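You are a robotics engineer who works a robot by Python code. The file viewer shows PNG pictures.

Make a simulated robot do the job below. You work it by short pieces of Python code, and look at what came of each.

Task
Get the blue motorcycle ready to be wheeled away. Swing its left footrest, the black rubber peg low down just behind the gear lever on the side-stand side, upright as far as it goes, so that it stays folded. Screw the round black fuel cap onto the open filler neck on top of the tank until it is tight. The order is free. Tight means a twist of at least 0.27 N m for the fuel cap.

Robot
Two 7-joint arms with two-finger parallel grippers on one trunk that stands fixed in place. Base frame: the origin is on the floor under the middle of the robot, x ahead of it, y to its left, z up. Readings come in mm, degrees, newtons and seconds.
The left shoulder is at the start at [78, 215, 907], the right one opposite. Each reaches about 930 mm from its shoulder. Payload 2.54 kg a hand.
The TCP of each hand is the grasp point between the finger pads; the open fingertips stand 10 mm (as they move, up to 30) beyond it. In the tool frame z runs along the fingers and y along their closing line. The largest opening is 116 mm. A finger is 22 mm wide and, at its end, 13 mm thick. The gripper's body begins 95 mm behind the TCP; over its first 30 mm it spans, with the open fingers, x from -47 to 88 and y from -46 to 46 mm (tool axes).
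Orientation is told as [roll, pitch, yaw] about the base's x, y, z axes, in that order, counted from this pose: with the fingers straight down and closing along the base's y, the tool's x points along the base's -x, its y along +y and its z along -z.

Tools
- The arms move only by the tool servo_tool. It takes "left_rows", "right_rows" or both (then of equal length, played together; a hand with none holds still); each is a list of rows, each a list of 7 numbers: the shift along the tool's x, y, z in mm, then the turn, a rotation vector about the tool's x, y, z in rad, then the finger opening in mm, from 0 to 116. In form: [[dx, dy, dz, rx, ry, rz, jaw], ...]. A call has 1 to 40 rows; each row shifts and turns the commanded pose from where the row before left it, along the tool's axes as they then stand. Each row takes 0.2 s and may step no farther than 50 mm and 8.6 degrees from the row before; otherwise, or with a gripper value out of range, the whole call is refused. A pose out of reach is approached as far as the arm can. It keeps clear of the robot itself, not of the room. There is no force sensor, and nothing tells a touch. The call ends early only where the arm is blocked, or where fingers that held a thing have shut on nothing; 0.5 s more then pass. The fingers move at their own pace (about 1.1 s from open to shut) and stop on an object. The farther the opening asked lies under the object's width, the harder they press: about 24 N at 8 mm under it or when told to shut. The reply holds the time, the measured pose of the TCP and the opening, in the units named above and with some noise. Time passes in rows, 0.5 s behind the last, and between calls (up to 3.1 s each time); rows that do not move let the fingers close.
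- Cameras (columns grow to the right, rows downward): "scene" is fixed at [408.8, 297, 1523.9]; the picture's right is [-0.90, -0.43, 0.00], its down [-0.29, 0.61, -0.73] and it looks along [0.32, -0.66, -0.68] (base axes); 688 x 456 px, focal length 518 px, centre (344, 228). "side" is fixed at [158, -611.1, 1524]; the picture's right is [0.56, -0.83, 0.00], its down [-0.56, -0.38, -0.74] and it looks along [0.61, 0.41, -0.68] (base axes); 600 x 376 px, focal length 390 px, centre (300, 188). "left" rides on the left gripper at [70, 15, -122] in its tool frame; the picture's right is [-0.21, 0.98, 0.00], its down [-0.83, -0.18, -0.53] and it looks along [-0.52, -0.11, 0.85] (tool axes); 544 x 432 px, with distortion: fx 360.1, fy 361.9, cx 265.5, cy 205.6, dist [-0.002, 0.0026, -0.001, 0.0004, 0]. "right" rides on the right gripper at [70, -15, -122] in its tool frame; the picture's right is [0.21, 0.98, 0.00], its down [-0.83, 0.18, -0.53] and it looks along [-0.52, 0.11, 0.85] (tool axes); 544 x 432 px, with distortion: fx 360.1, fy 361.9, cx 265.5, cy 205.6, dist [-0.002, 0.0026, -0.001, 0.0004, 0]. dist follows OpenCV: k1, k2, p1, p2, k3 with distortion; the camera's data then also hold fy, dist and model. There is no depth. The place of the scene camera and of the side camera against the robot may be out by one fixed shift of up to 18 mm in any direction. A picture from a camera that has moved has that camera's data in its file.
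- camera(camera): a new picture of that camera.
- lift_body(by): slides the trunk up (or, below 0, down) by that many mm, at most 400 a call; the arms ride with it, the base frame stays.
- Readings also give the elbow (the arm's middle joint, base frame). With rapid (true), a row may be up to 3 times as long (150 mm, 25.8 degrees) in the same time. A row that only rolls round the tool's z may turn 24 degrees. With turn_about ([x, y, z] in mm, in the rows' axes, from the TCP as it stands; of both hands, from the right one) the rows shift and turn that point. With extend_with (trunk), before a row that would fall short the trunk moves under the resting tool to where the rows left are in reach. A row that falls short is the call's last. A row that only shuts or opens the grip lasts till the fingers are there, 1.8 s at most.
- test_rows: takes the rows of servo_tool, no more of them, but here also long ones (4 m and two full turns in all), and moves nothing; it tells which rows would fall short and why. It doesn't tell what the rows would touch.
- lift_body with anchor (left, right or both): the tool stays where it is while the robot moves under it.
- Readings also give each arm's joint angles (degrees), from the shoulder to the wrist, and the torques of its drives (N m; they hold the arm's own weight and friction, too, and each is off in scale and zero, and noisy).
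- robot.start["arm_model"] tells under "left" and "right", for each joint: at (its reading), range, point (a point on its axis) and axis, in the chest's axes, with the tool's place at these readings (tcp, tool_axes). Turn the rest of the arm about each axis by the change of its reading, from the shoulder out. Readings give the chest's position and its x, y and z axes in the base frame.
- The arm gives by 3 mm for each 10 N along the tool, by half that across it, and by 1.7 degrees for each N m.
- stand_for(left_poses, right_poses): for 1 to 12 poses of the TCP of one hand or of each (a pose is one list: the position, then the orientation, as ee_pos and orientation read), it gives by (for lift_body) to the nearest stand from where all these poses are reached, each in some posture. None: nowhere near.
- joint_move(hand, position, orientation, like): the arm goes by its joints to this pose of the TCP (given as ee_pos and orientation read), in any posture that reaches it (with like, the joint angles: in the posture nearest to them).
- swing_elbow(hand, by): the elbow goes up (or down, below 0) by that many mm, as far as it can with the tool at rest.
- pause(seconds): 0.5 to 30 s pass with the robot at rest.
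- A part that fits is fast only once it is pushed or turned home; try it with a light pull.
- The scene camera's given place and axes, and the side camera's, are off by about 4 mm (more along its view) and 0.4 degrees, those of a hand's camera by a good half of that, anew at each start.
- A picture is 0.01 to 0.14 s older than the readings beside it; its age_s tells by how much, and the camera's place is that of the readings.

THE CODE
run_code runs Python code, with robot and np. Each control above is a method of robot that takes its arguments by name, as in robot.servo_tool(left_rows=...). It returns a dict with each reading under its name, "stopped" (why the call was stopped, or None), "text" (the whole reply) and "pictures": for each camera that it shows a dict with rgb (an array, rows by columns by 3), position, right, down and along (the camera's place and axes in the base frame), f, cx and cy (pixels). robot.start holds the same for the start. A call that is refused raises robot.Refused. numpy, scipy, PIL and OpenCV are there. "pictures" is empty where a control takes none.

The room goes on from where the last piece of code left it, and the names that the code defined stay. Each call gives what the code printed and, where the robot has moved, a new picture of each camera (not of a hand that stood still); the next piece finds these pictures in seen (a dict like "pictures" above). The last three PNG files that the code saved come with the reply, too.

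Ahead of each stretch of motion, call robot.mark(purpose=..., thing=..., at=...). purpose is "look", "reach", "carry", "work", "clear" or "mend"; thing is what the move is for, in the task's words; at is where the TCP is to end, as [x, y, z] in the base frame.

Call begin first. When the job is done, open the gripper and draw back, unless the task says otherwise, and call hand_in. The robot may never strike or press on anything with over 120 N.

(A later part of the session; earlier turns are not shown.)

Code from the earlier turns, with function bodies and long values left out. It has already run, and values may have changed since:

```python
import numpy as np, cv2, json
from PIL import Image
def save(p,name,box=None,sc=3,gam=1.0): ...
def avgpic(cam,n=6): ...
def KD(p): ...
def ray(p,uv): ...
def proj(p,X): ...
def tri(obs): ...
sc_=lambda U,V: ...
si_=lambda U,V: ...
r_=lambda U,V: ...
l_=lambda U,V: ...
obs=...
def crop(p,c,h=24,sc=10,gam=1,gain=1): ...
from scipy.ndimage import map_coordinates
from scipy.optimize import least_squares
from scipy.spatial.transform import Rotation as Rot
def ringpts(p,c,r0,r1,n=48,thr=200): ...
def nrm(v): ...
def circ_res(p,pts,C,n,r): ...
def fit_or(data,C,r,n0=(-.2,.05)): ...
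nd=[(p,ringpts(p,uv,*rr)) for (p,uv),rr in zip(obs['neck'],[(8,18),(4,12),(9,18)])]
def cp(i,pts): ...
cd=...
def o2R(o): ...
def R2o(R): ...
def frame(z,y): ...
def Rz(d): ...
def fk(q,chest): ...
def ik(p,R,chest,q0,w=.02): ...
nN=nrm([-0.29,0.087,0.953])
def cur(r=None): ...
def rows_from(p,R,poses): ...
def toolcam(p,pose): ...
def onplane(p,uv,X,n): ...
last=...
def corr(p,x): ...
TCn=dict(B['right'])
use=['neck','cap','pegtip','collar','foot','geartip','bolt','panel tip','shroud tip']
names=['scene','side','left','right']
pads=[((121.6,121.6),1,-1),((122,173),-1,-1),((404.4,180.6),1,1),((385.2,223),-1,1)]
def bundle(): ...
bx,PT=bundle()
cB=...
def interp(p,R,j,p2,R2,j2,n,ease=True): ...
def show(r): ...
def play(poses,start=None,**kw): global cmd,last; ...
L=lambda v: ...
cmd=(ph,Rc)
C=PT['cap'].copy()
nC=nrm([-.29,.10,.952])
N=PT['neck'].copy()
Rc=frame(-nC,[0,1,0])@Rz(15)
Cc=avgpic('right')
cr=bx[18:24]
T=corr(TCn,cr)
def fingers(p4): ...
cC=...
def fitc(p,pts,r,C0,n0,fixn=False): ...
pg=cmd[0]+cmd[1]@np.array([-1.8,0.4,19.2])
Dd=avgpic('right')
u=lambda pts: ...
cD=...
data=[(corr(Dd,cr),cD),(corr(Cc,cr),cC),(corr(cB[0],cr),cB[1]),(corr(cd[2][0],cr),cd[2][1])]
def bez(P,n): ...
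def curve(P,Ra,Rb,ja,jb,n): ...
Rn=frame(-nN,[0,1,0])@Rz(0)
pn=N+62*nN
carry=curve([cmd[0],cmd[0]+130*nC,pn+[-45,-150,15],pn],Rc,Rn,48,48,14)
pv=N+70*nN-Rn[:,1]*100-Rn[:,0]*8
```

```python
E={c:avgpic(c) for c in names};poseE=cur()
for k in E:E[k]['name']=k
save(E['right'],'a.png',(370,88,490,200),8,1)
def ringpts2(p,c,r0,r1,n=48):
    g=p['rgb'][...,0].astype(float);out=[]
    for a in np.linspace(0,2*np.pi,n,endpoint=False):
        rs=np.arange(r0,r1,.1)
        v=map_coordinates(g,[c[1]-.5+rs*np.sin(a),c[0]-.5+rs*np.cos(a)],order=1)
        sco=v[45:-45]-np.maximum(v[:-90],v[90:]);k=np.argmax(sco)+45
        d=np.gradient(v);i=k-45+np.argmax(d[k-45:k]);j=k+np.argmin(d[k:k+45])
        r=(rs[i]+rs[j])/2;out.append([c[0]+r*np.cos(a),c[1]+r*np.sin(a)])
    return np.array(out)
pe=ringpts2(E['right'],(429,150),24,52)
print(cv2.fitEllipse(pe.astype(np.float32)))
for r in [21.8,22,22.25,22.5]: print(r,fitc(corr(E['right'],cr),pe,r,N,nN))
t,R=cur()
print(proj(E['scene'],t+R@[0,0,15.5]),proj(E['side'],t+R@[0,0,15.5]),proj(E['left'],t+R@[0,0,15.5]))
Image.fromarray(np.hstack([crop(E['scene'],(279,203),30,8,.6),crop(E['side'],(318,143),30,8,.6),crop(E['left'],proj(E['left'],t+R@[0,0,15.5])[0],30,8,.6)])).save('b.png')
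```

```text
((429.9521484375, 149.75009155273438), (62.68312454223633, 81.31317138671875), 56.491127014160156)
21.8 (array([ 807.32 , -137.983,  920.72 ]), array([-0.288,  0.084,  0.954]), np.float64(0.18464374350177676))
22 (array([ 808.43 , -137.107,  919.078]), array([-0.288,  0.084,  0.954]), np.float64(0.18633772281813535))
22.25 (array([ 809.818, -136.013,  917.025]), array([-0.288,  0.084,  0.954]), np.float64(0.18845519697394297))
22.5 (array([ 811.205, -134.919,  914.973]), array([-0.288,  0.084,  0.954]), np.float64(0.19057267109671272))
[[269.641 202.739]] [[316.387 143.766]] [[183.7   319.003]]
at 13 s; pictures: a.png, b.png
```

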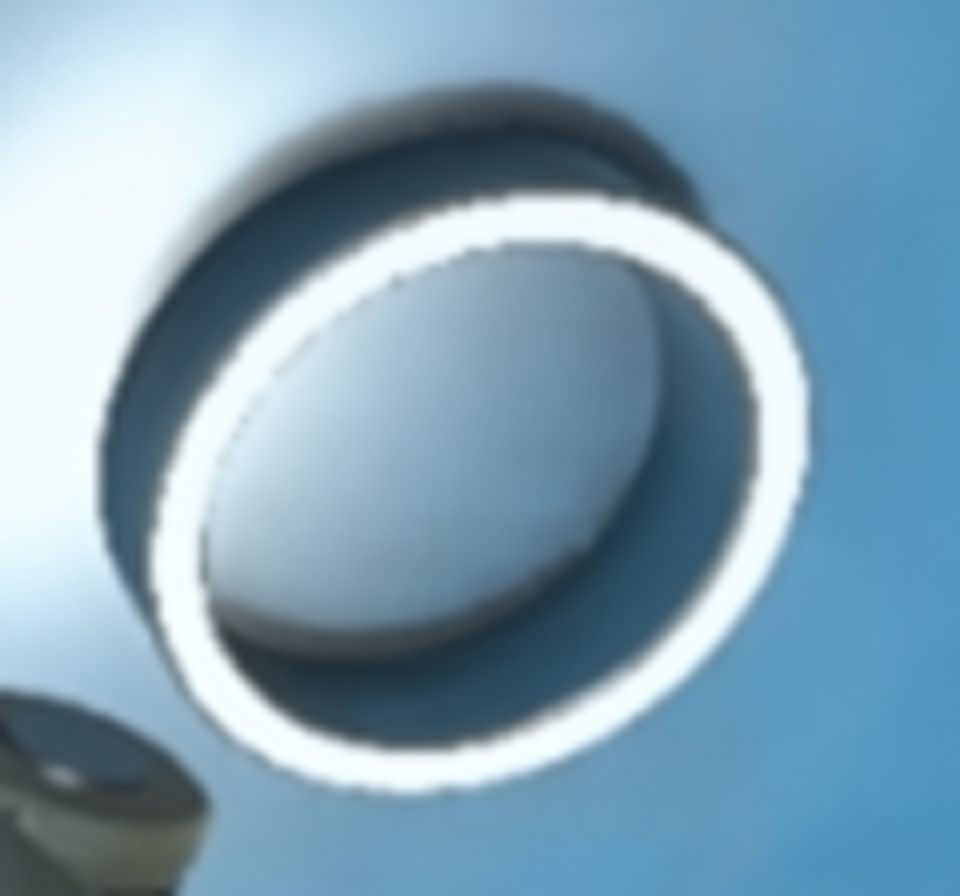

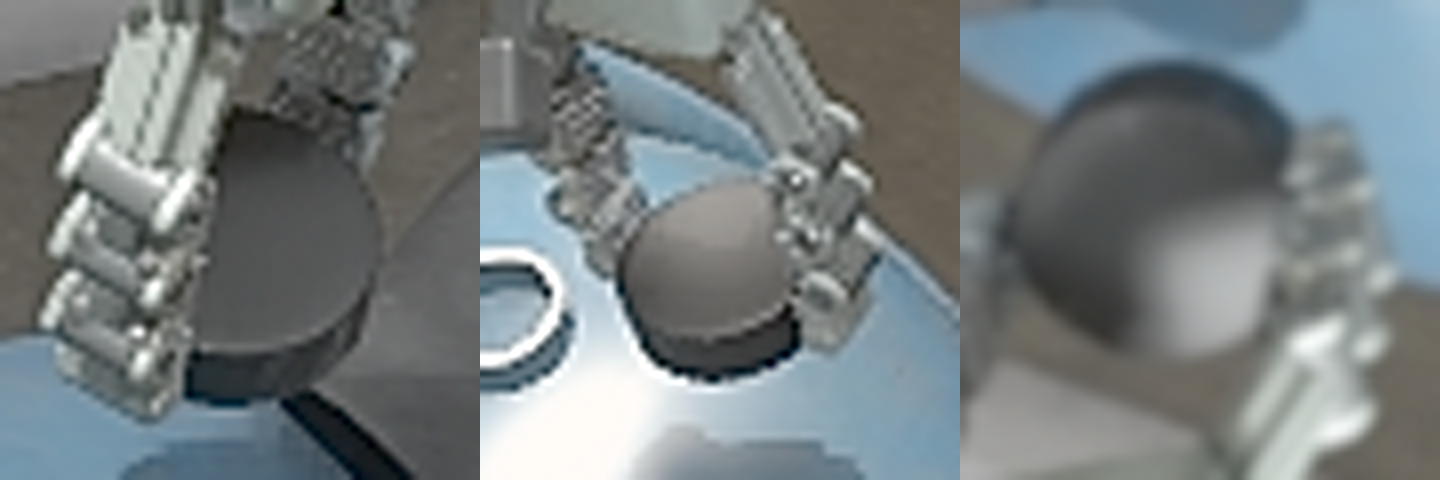

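```python
def ce(i,name,c,pts): return E[name],np.array([int(c[0])-30,int(c[1])-30])+(np.array(pts,float)-[480*i,0])/8
held=[ce(0,'scene',(279,203),[(245,110),(300,122),(350,160),(378,235),(362,295),(310,338),(245,353),(200,347)]),
      ce(1,'side',(318,143),[(620,268),(640,220),(690,186),(745,176),(635,312),(695,337),(750,325),(785,300)]),
      ce(2,'left',(183.7,319.003),[(1015,230),(1045,160),(1100,115),(1165,101),(1230,116),(1275,155),(1040,295),(1100,342),(1165,356),(1225,343)]),
      (E['right'],cD)]
seatd=cd+[cB,(Cc,cC),(Dd,cD)]
neckd=[(p,q[::4]) for p,q in nd]+[(E['right'],pe[::3])]
def und(p,pts):
    K,D=KD(p);return cv2.undistortPoints(np.array(pts,float)[:,None],K,D)[:,0]
def cres(p,pts,Cn,n,r):
    xy=und(p,pts);d=p['along']+xy[:,:1]*p['right']+xy[:,1:]*p['down'];o=p['position']
    X=o+d*(((Cn-o)@n)/(d@n))[:,None]
    return (np.linalg.norm(X-Cn,axis=1)-r)*p['f']/((Cn-o)@p['along'])
use2=use[2:]
groups=[neckd,seatd,held];nv=sum(len(g) for g in groups)
def f(x):
    c={n:x[6*i:6*i+6] for i,n in enumerate(names)};sh=x[24:27];r=[]
    for n in names: r+=list(c[n]/(np.array([3,3,5,.3,.3,.3])*(1 if n in names[:2] else .55)))
    r+=list(sh/8)
    for uv,sx,sy in pads: r+=list((proj(corr(TCn,c['right']),[sx*x[27],sy*x[28],x[29]])[0]-uv)/.8)
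    r+=[(x[27]-11)/.4,(x[28]-58.3)/.6,(x[29]-10)/1.5]
    S_=lambda p:(sh if p['name'] in names[:2] else 0)
    circ=[(x[30:33],nrm([-.288,.084,.954]),x[33]),(x[34:37],nrm([-.292,.096,.952]),x[37]),(poseE[0]+poseE[1]@x[38:41],poseE[1][:,2],x[37])]
    r+=[x[39]/.4]
    k=41
    for g,(Cn,n,rad) in zip(groups,circ):
        for p,pts in g:
            e=x[k:k+3];k+=3;r+=list(e/.5)
            r+=list(cres(corr(p,c[p['name']]),pts,Cn+S_(p)+e,n,rad)/.5)
    for kk in use2:
        for p,uv in obs[kk]: r+=list((proj(corr(p,c[p['name']]),x[k:k+3]+S_(p))[0]-uv)/.6)
        k+=3
    return np.array(r)
s=least_squares(f,np.r_[bx[:30],N,22,C,30.7,0,0,15.5,np.zeros(3*nv),np.ravel([PT[k] for k in use2])])
sd=np.sqrt(np.diag(np.linalg.inv(s.jac.T@s.jac)));bx2=s.x
print(s.x[:24].reshape(4,6),s.x[24:30],s.cost);print(s.x[30:41]);print(sd[30:41])
PT2={k:s.x[41+3*nv+3*i:44+3*nv+3*i] for i,k in enumerate(use2)};print(PT2)
```

```text
[[-1.847  0.673  3.592  0.18   0.015 -0.045]
 [-0.728 -0.51  -2.799 -0.081 -0.235  0.085]
 [ 2.448  0.855  3.392 -0.162  0.292 -0.169]
 [ 0.121  2.212 -1.729 -0.07  -0.064 -0.104]] [-8.118 -5.241  2.247 11.142 58.553 10.341] 66.15666852024663
[ 809.269 -136.097  918.191   22.156  695.751 -499.538  832.528   30.621    1.491   -0.652   12.911]
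[1.145 0.503 1.478 0.11  1.046 0.391 1.408 0.128 0.812 0.306 1.541]
{'pegtip': array([ 713.781, -340.094,  212.482]), 'collar': array([ 815.458, -370.884,  248.726]), 'foot': array([ 760.53 , -228.753,    7.089]), 'geartip': array([ 802.211, -179.343,  208.523]), 'bolt': array([ 835.457, -159.272,  305.847]), 'panel tip': array([ 692.696, -383.995,  675.453]), 'shroud tip': array([ 697.115, -175.979,  750.469])}
at 13 s; pictures: none, as the robot has not moved
```

```python
N=np.array([809.0,-136.3,918.3]);nN=nrm([-.288,.085,.954]);cr=bx2[18:24];T=corr(TCn,cr)
Rn=frame(-nN,[0,1,0])@Rz(-4)
off=np.array([0.8,-0.2,0])
pn=N+40*nN-Rn@off
robot.mark(purpose='carry',thing='fuel cap',at=L(pn))
play(curve([cmd[0],pn+28*nN,pn],cmd[1],Rn,48,48,7),cmd)
F={c:avgpic(c) for c in names}
for k in F:F[k]['name']=k
def cal(p):
    i=names.index(p['name']);q=corr(p,bx2[6*i:6*i+6])
    if i<2:q['position']=q['position']-bx2[24:27]
    return q
def circle(Cn,n,r,m=40):
    R=frame(n,[0.01,1,0.02]);a=np.linspace(0,2*np.pi,m,endpoint=False);return Cn+r*(np.outer(np.cos(a),R[:,0])+np.outer(np.sin(a),R[:,1]))
def overlay(p,X,curves,h=30,sc=8,gam=.7):
    q=cal(p);c=proj(q,X)[0];im=crop(p,c,h,sc,gam).copy();o=np.array([int(c[0])-h,int(c[1])-h])
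    for pts,col in curves:
        for uv in (proj(q,pts)-o)*sc: cv2.circle(im,(int(uv[0]),int(uv[1])),1,col,-1)
    return im
def neckview(F,name='a.png'):
    t,R=cur()
    cv=[(circle(N,nN,24),(255,0,0)),(circle(N-15*nN,nN,24),(255,255,0)),(circle(t+R@(off+[0,0,14]),nN,30.6),(0,255,0)),(circle(t+R@(off+[0,0,31]),nN,30.9),(0,255,255))]
    Image.fromarray(np.vstack([np.hstack([overlay(F[k],N+10*nN,c_) for k in names[:3]]) for c_ in ([],cv)])).save(name)
neckview(F)
```

```text
t 15.0 stopped None
  right_ee_pos [797.2, -131.2, 956.0]
  right_orientation [-5.9, -16.4, 4.1]
  right_finger_gap 63.7
  right_joint angles [106.5, 6.0, -105.3, 31.0, -81.3, 83.8, -159.3]
  right_joint torques [25.29, 0.68, 3.87, -3.26, -0.4, -0.47, -0.04]
  right_elbow [415.5, -231.6, 1132.9]
  chest position [47.2, -0.1, 1036.8]
  err tool [1.08  1.548 0.208] [-0.148  0.022  0.051]
at 15 s; pictures: scene, right, side, a.png
```

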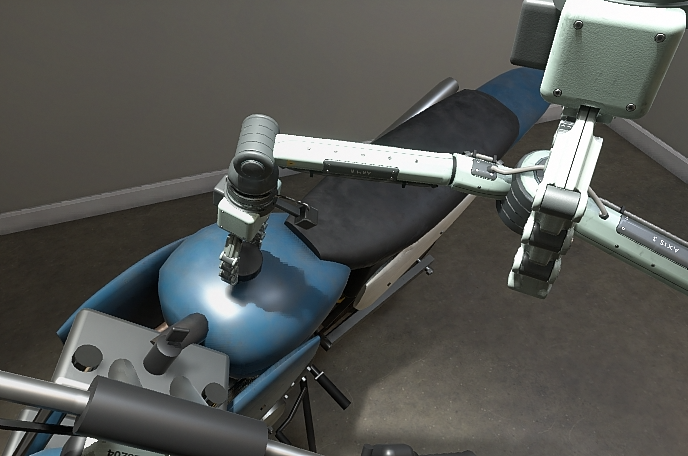

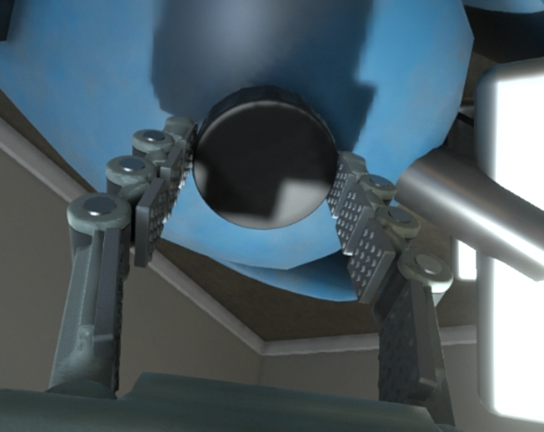

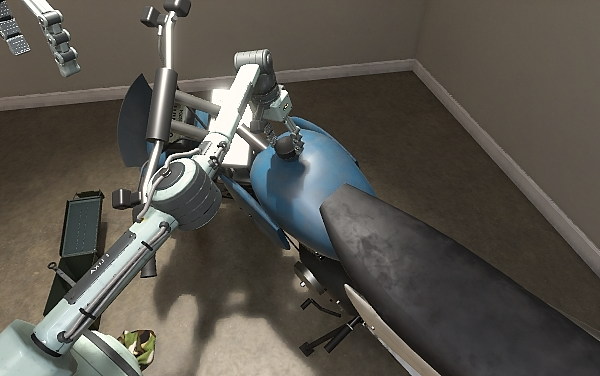

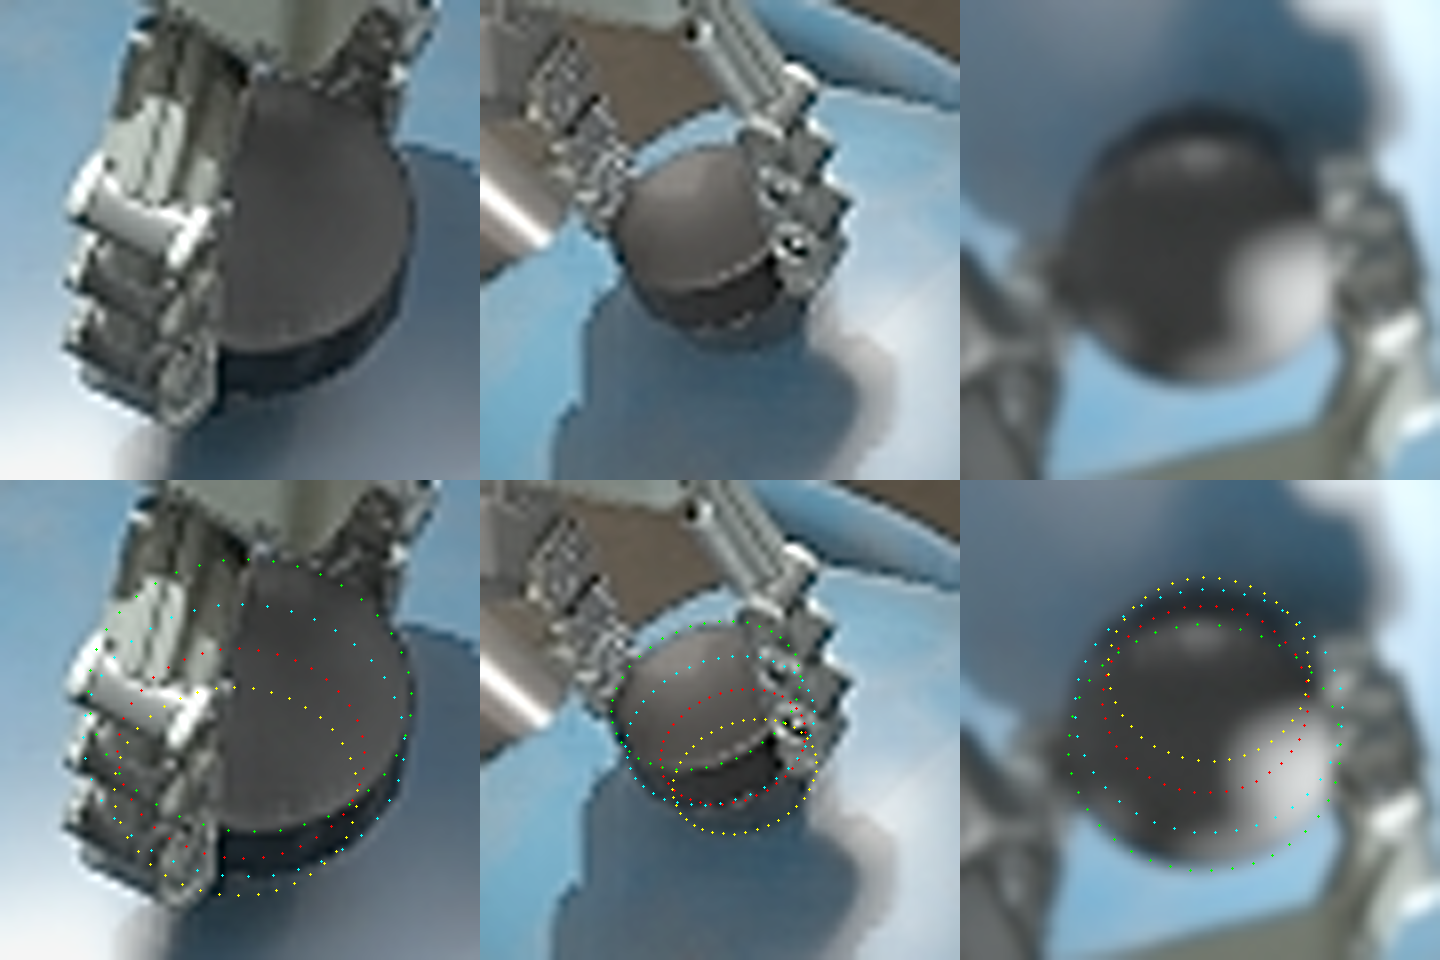

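```python
def st():
    t,R=cur();d=t+R@off-N;Rr=frame(-nN,[0,1,0]);print('  cap axis offset',(Rr.T@d)[:2],'TCP height',round(d@nN,1),'roll',np.degrees(Rot.from_matrix(Rn.T@R).as_rotvec()))
pn=N+19*nN-Rn@(off+[0.2,0.4,0])
robot.mark(purpose='carry',thing='fuel cap',at=L(pn))
play(interp(*cmd,48,pn,Rn,48,6),cmd);st()
def snap(n=4):
    F={c:avgpic(c,n) for c in names}
    for k in F:F[k]['name']=k
    return F
G=snap();neckview(G);save(G['right'],'b.png',(150,75,380,245),6,0.55)
```

```text
t 16.4 stopped None
  right_ee_pos [802.8, -134.1, 943.5]
  right_orientation [-5.8, -16.7, 4.1]
  right_finger_gap 63.2
  right_joint angles [105.0, 5.6, -105.2, 29.6, -81.6, 82.5, -160.2]
  right_joint torques [18.09, 2.07, 2.05, -2.54, -0.61, -0.82, 0.03]
  right_elbow [417.4, -230.0, 1125.5]
  chest position [47.4, 0.5, 1037.4]
  err tool [-0.343  0.095 -7.01 ] [-0.248 -0.276  0.082]
  cap axis offset [-0.563 -0.265] TCP height 26.0 roll [-0.248 -0.276  0.082]
at 16 s; pictures: scene, right, side, a.png, b.png
```

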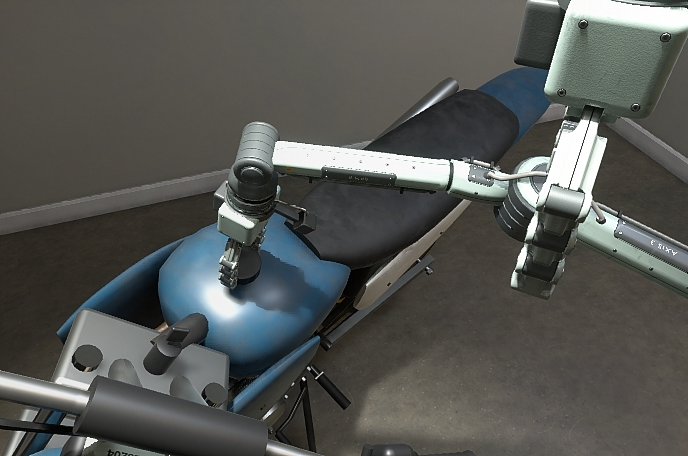

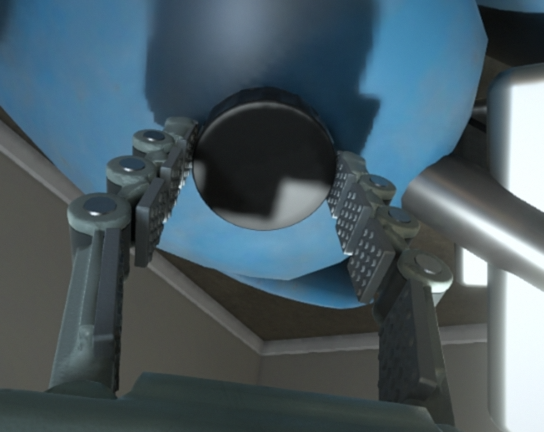

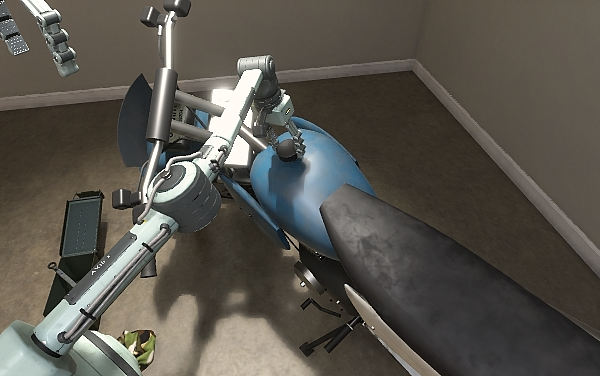

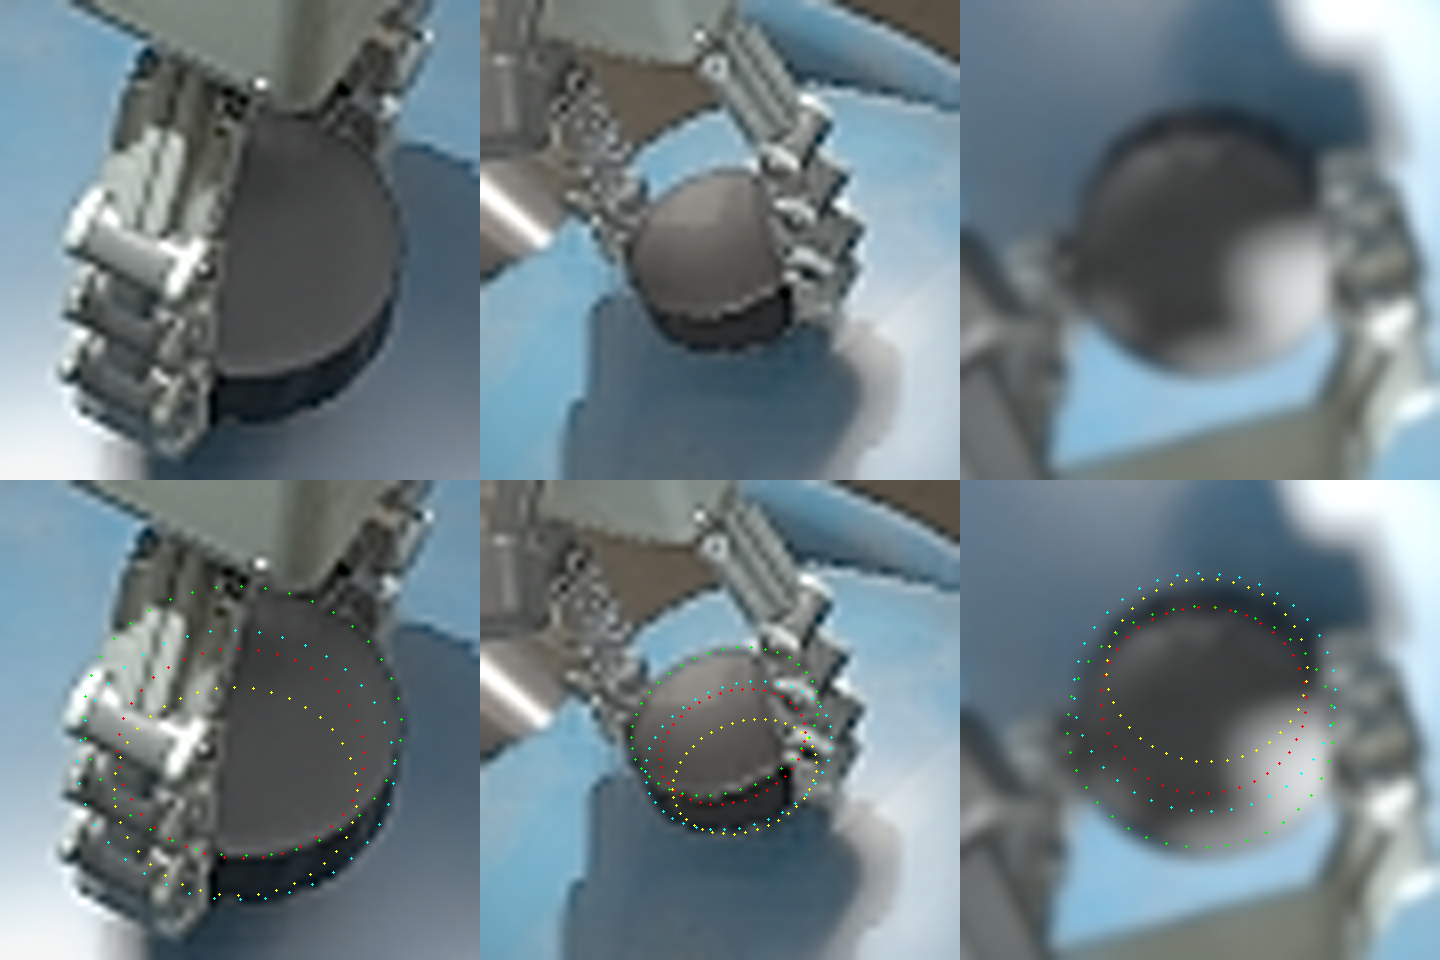

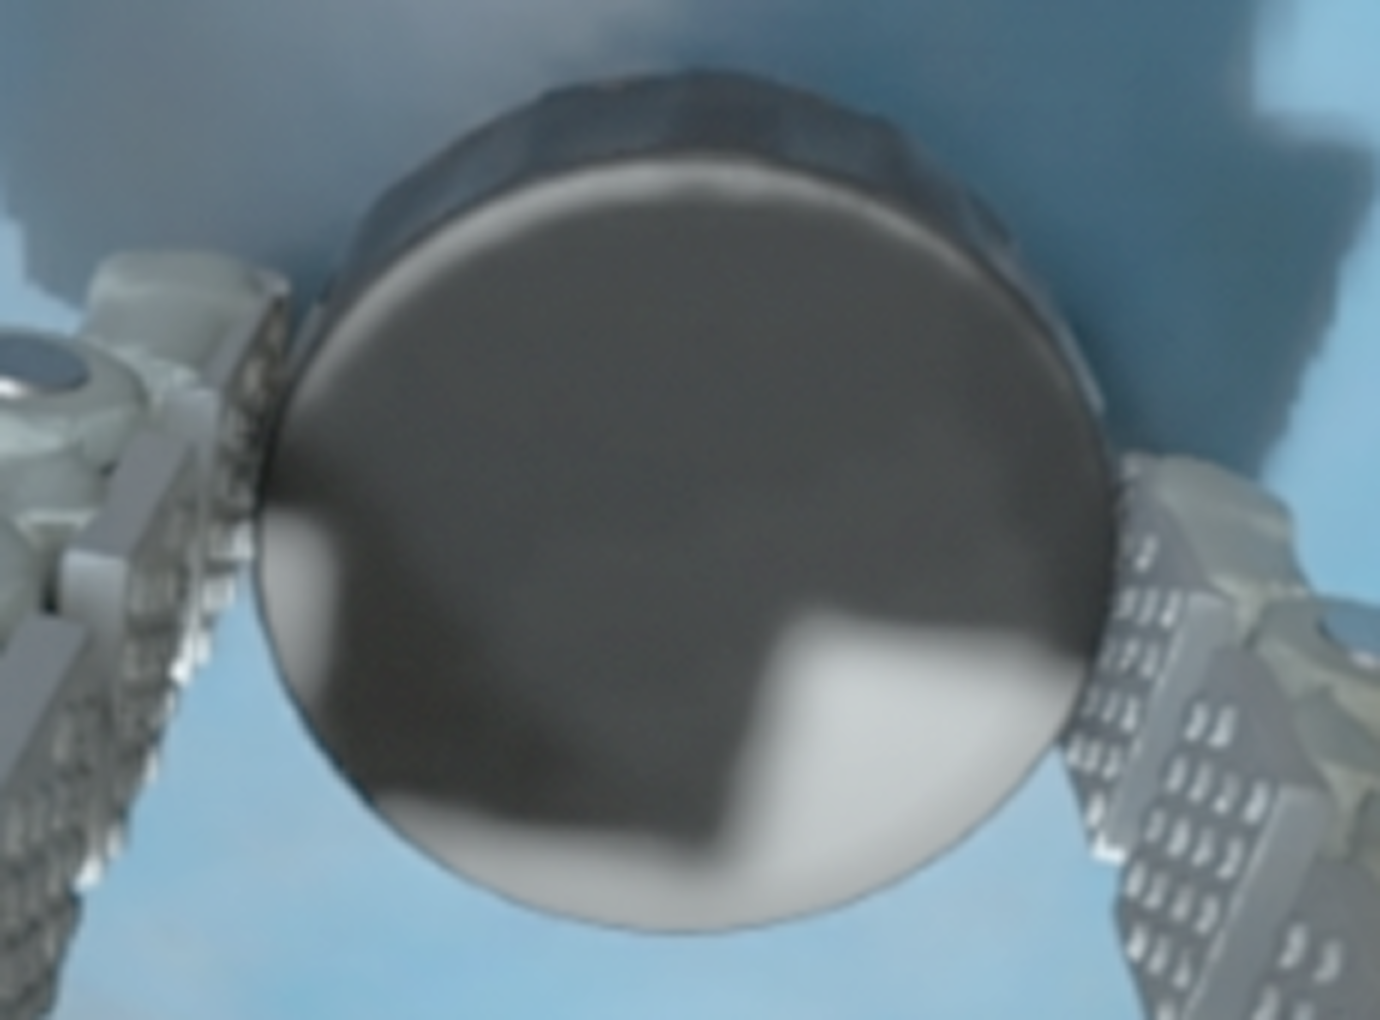

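```python
ang=0
def roll(steps,j=48):
    global last,cmd,ang
    last=robot.servo_tool(right_rows=[[0,0,0,0,0,float(np.radians(a)),j] for a in steps])
    ang+=sum(steps);cmd=(cmd[0],cmd[1]@Rz(sum(steps)))
    t,Rm=cur();print('ang',ang,last['stopped'],'gap',last['right_finger_gap'],'j7',last['right_joint angles'][6],'tq',last['right_joint torques'],'err',cmd[1].T@(t-cmd[0]),np.degrees(Rot.from_matrix(cmd[1].T@Rm).as_rotvec()));st()
robot.mark(purpose='work',thing='fuel cap',at=L(cur()[0]-2*nN))
roll([8,14]+[18]*7+[12])
```

```text
ang 160 None gap 63.2 j7 -0.6 tq [20.28, 2.26, 1.6, -3.41, -0.78, -0.18, 0.08] err [ 1.17  -1.109 -3.896] [-0.007  0.162 -0.051]
  cap axis offset [-2.278  1.868] TCP height 22.9 roll [ -0.227   0.03  159.948]
at 19 s; pictures: scene, right, side
```

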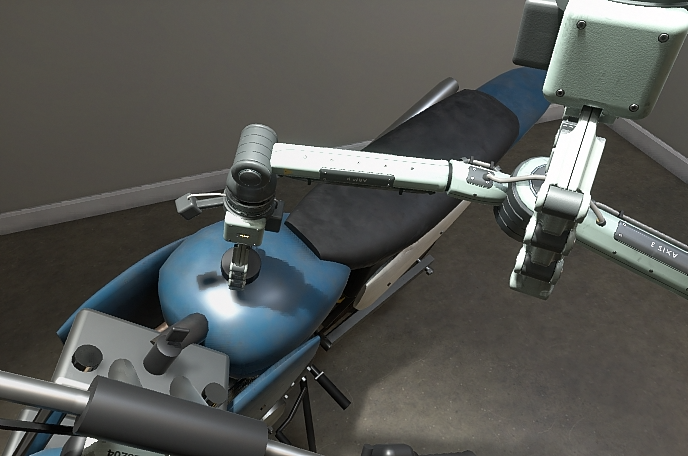

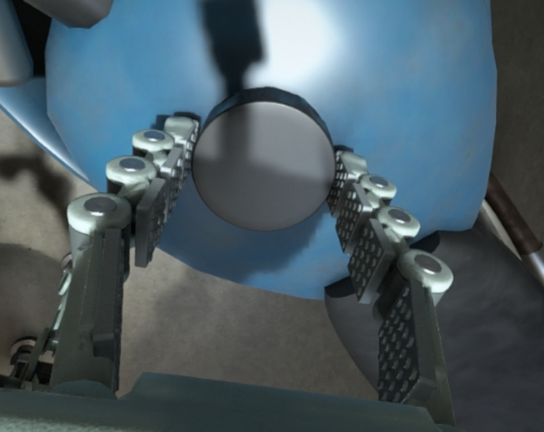

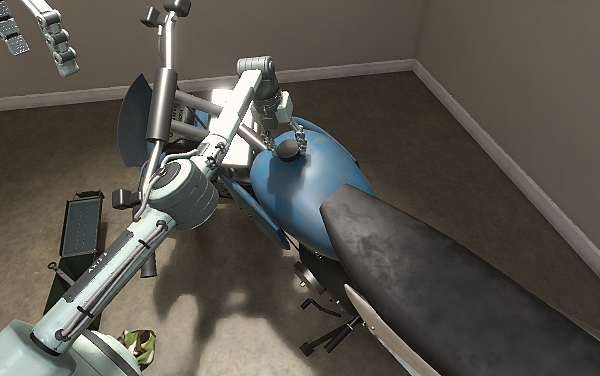

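```python
for steps in ([12,18,18,18,14],[15,15],[14,14],[14,13]):
    roll(steps)
    if abs(last['right_joint torques'][6])>0.3 or last['stopped']: break
```

```text
ang 240 None gap 63.2 j7 79.6 tq [21.61, 0.99, 2.75, -3.83, -0.56, -0.46, 0.08] err [-0.046 -0.476 -3.661] [ 0.535 -0.073 -0.144]
  cap axis offset [-1.995 -0.375] TCP height 22.7 roll [   0.247   -0.604 -120.143]
ang 270 None gap 63.2 j7 109.7 tq [22.23, 1.61, 2.69, -3.46, -0.63, -0.75, 0.1] err [-0.324 -0.343 -3.155] [ 0.323  0.006 -0.276]
  cap axis offset [-1.59  -0.565] TCP height 22.2 roll [  0.258  -0.249 -90.276]
ang 298 None gap 63.2 j7 137.7 tq [22.7, 1.4, 2.92, -4.39, -0.55, -0.48, 0.06] err [ 0.647  0.001 -3.566] [ 0.297  0.061 -0.064]
  cap axis offset [-0.606 -1.533] TCP height 22.6 roll [  0.301  -0.106 -62.064]
ang 325 None gap 63.2 j7 164.4 tq [22.1, 0.57, 2.51, -3.05, -0.24, -0.15, 0.1] err [ 0.646 -0.195 -3.185] [ 0.262 -0.149 -0.119]
  cap axis offset [-0.138 -1.348] TCP height 22.2 roll [  0.208  -0.225 -35.119]
at 23 s; pictures: scene, right, side
```

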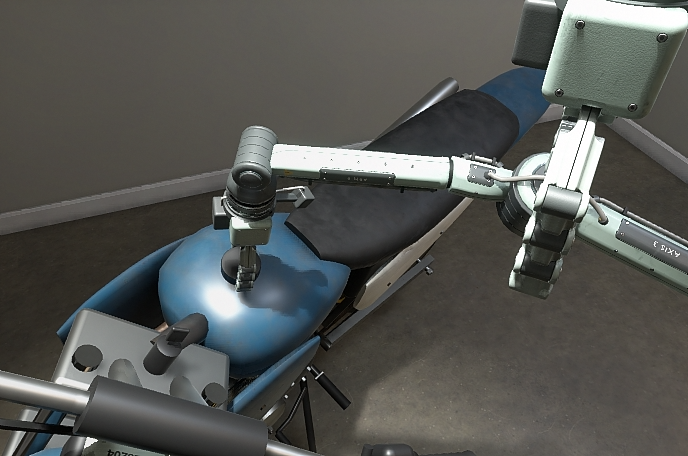

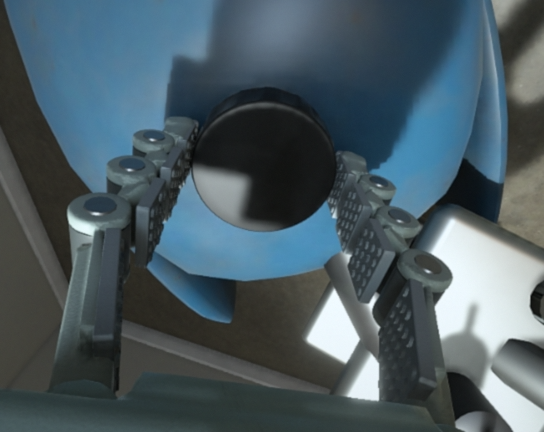

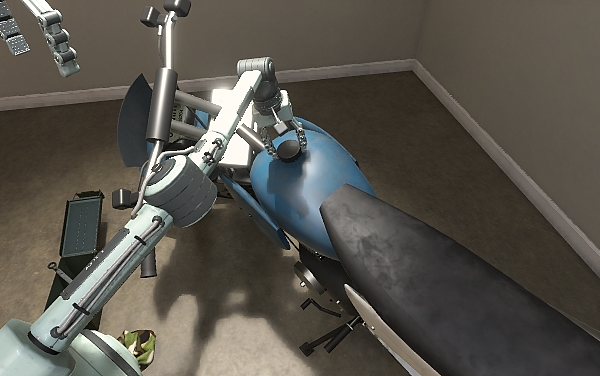

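```python
H=snap();neckview(H)
pn=cmd[0]+7*nN
robot.mark(purpose='work',thing='fuel cap',at=L(pn))
play(interp(*cmd,48,pn,cmd[1],48,2),cmd);st()
I=snap()
save(H['right'],'b.png',(150,75,380,245),5,0.5);save(I['right'],'c.png',(150,75,380,245),5,0.5)
```

```text
t 23.3 stopped None
  right_ee_pos [803.3, -135.0, 939.8]
  right_orientation [-14.7, -9.8, 39.7]
  right_finger_gap 63.2
  right_joint angles [107.4, 4.4, -116.3, 29.7, -71.4, 79.8, 164.4]
  right_joint torques [29.45, 1.02, 4.03, -5.52, -0.57, -0.1, -0.03]
  right_elbow [414.1, -224.0, 1130.4]
  chest position [47.8, -0.4, 1037.1]
  err tool [ 0.49 -0.2   3.74] [ 0.262  0.141 -0.194]
  cap axis offset [-0.263 -1.255] TCP height 22.3 roll [  0.297   0.057 -35.194]
at 23 s; pictures: scene, side, a.png, b.png, c.png
```

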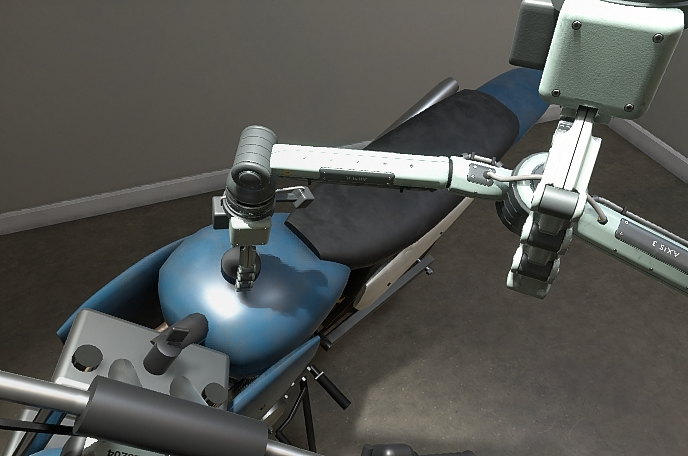

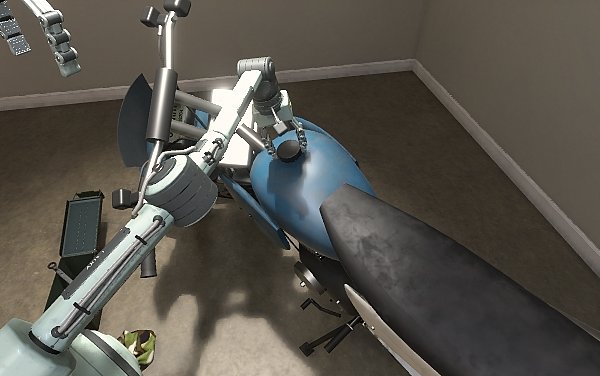

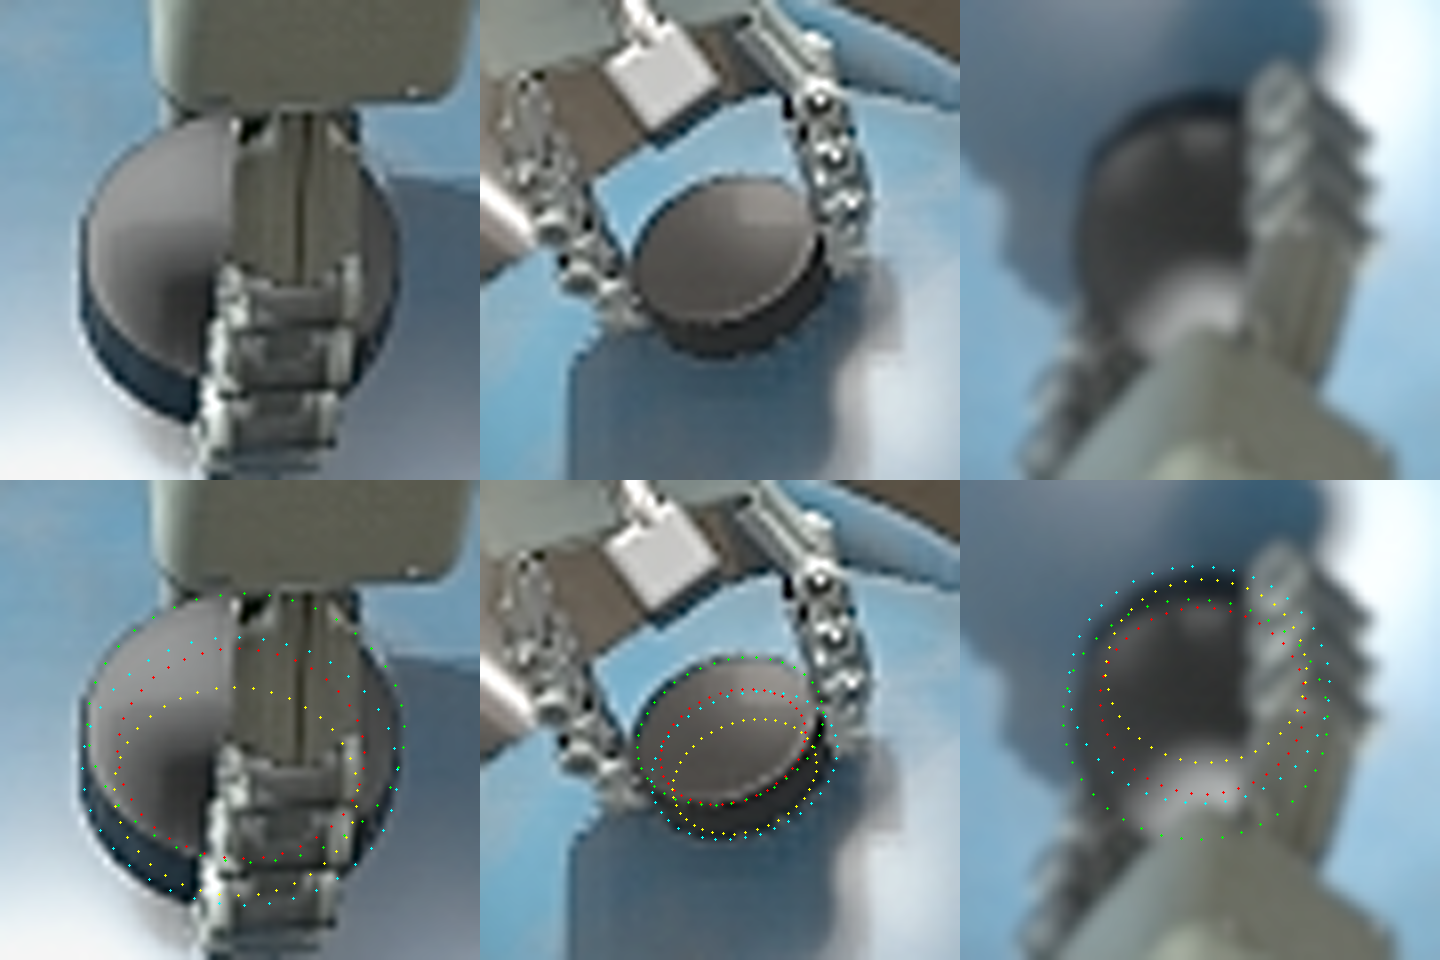

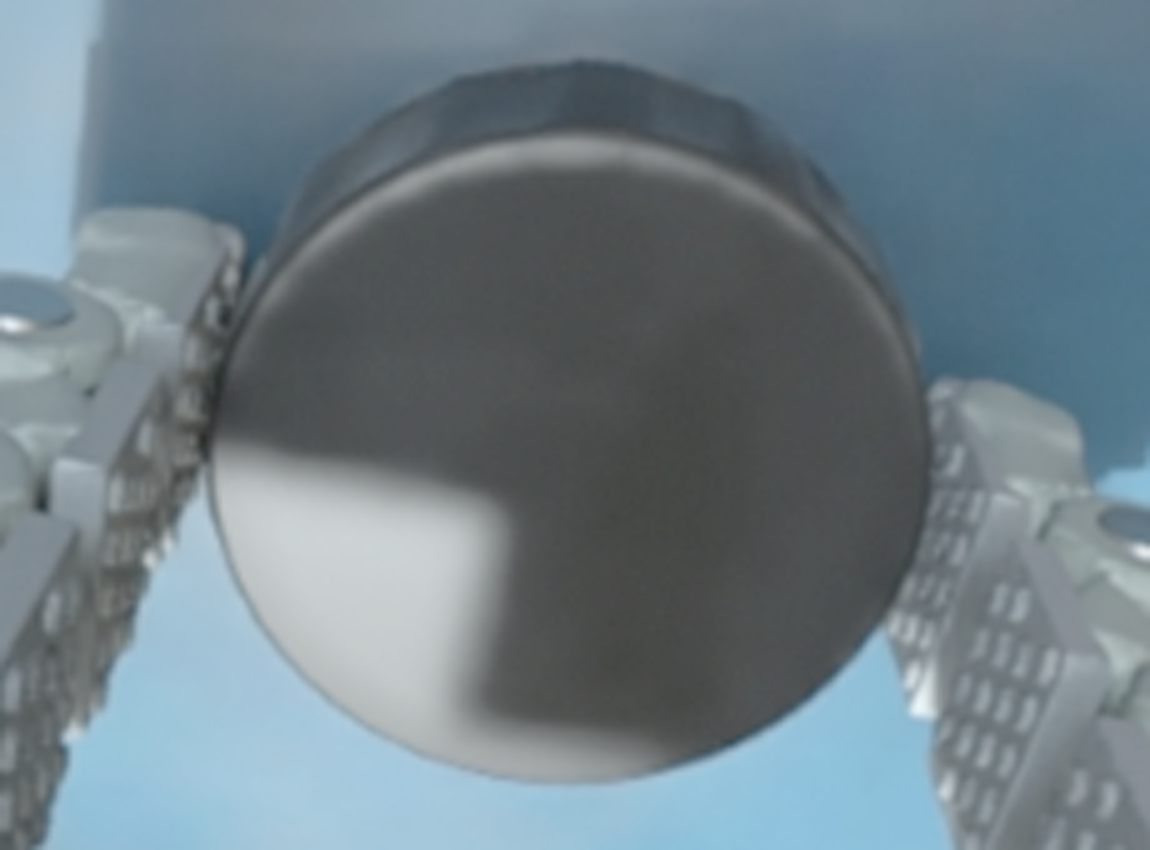

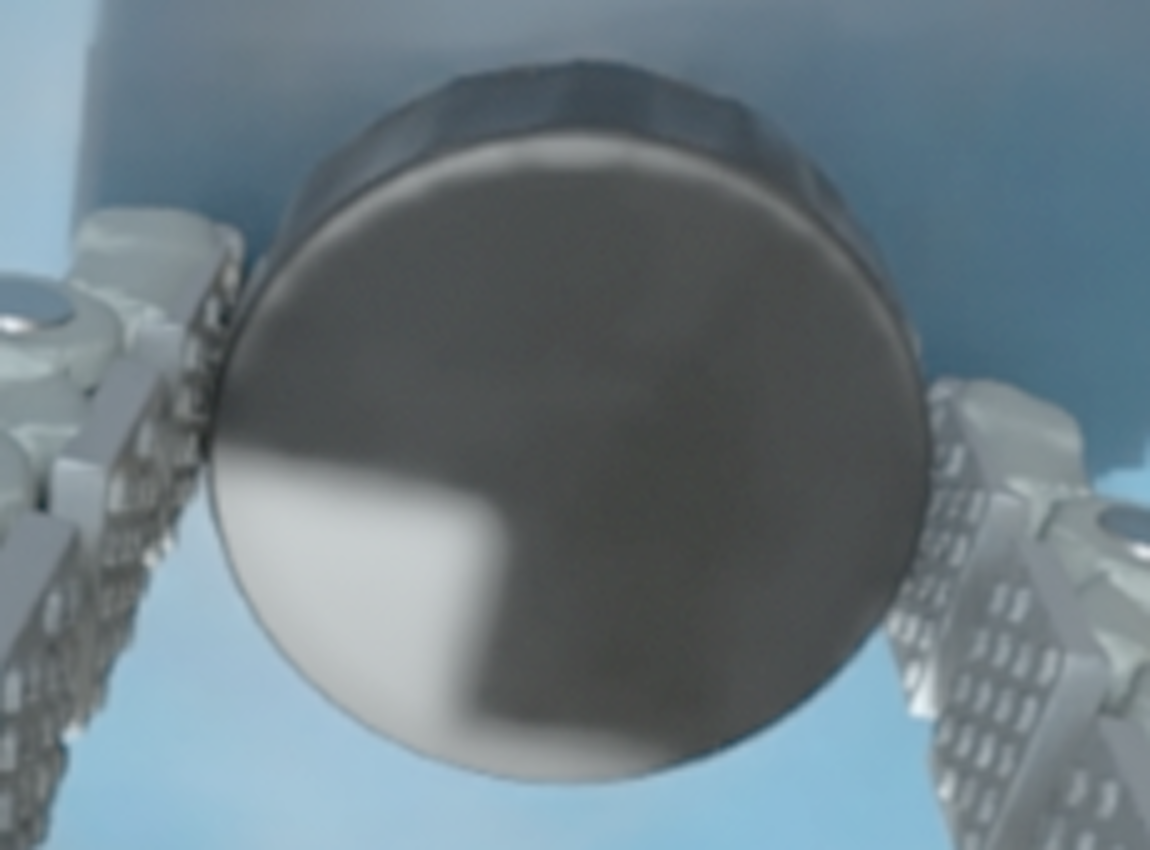

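```python
pn=cmd[0]-4*nN
robot.mark(purpose='reach',thing='fuel cap',at=L(pn))
Ra=cmd[1];ps=[(pn,Ra,48),(pn,Ra,78)]
a=0
for d in [18,23,23,23,23,23,23,23,23,23,23,22]:
    a-=d;ps.append((pn,Ra@Rz(a),78))
ps.append((pn,Ra@Rz(a),48))
print(a)
rows=rows_from(*cmd,ps);rows=[[0. if abs(v)<1e-9 else v for v in r] for r in rows]
last=robot.servo_tool(right_rows=rows);cmd=ps[-1][:2];show(last);st()
robot.mark(purpose='work',thing='fuel cap',at=L(pn-nN))
if 61<last['right_finger_gap']<66:
    play([(pn-1.0*nN,cmd[1]@Rz(8),48),(pn-2*nN,cmd[1]@Rz(16),48),(pn-2*nN,cmd[1]@Rz(24),48)],cmd);ang+=24
    J0=avgpic('right',3)
    for i in range(7):
        if abs(last['right_joint torques'][6])>0.22 or last['stopped']: break
        roll([15,15])
```

```text
-270
t 27.6 stopped None
  right_ee_pos [803.4, -135.1, 940.0]
  right_orientation [10.3, -14.4, -52.9]
  right_finger_gap 61.9
  right_joint angles [104.7, 5.5, -105.2, 29.6, -82.3, 82.5, -105.1]
  right_joint torques [24.48, 0.9, 3.23, -3.24, -0.39, 0.34, -0.01]
  right_elbow [418.1, -232.5, 1123.7]
  chest position [49.1, 0.1, 1038.1]
  cap axis offset [-0.25  -0.213] TCP height 22.4 roll [ 0.07  -0.186 54.861]
t 28.6 stopped None
  right_ee_pos [803.4, -135.2, 939.7]
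  right_orientation [15.3, -9.1, -76.0]
  right_finger_gap 61.9
  right_joint angles [104.6, 5.6, -105.2, 29.7, -82.1, 82.3, -81.9]
  right_joint torques [23.01, 1.01, 3.41, -2.38, -0.07, -0.07, 0.4]
  right_elbow [417.8, -227.9, 1120.1]
  chest position [48.7, 0.1, 1038.1]
  err tool [-0.582 -0.35  -2.119] [-0.299 -0.035 -0.926]
at 29 s; pictures: scene, right, side
```

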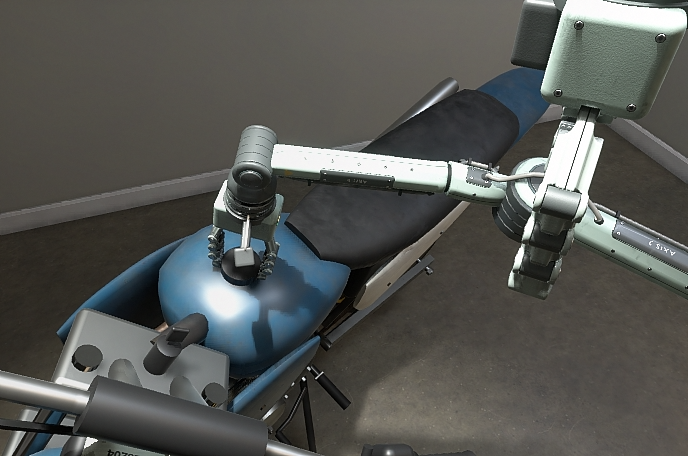

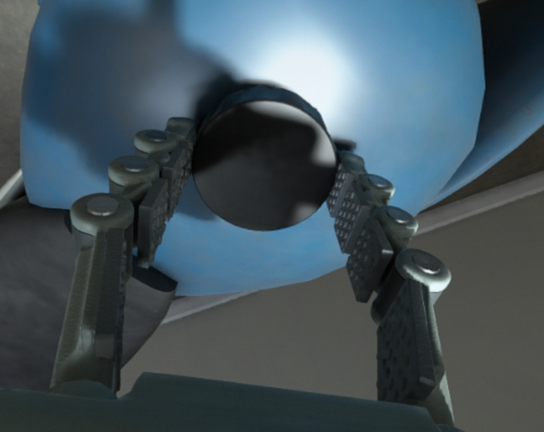

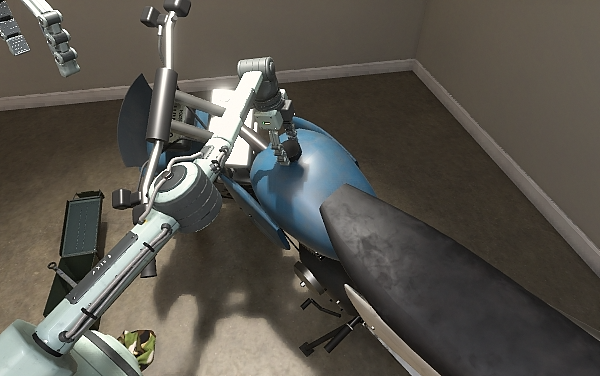

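```python
roll([2.5,2.5])
J1=avgpic('right',3)
save(J0,'b.png',(150,75,380,245),5,0.5);save(J1,'c.png',(150,75,380,245),5,0.5)
```

```text
ang 354.0 None gap 61.9 j7 -77.0 tq [23.33, 2.01, 3.2, -2.99, -0.32, -0.34, 0.44] err [-0.708 -0.316 -2.11 ] [-0.295  0.154 -0.949]
  cap axis offset [-0.475 -0.135] TCP height 22.1 roll [-0.352 -0.091 83.051]
at 29 s; pictures: scene, right, side, b.png, c.png
```

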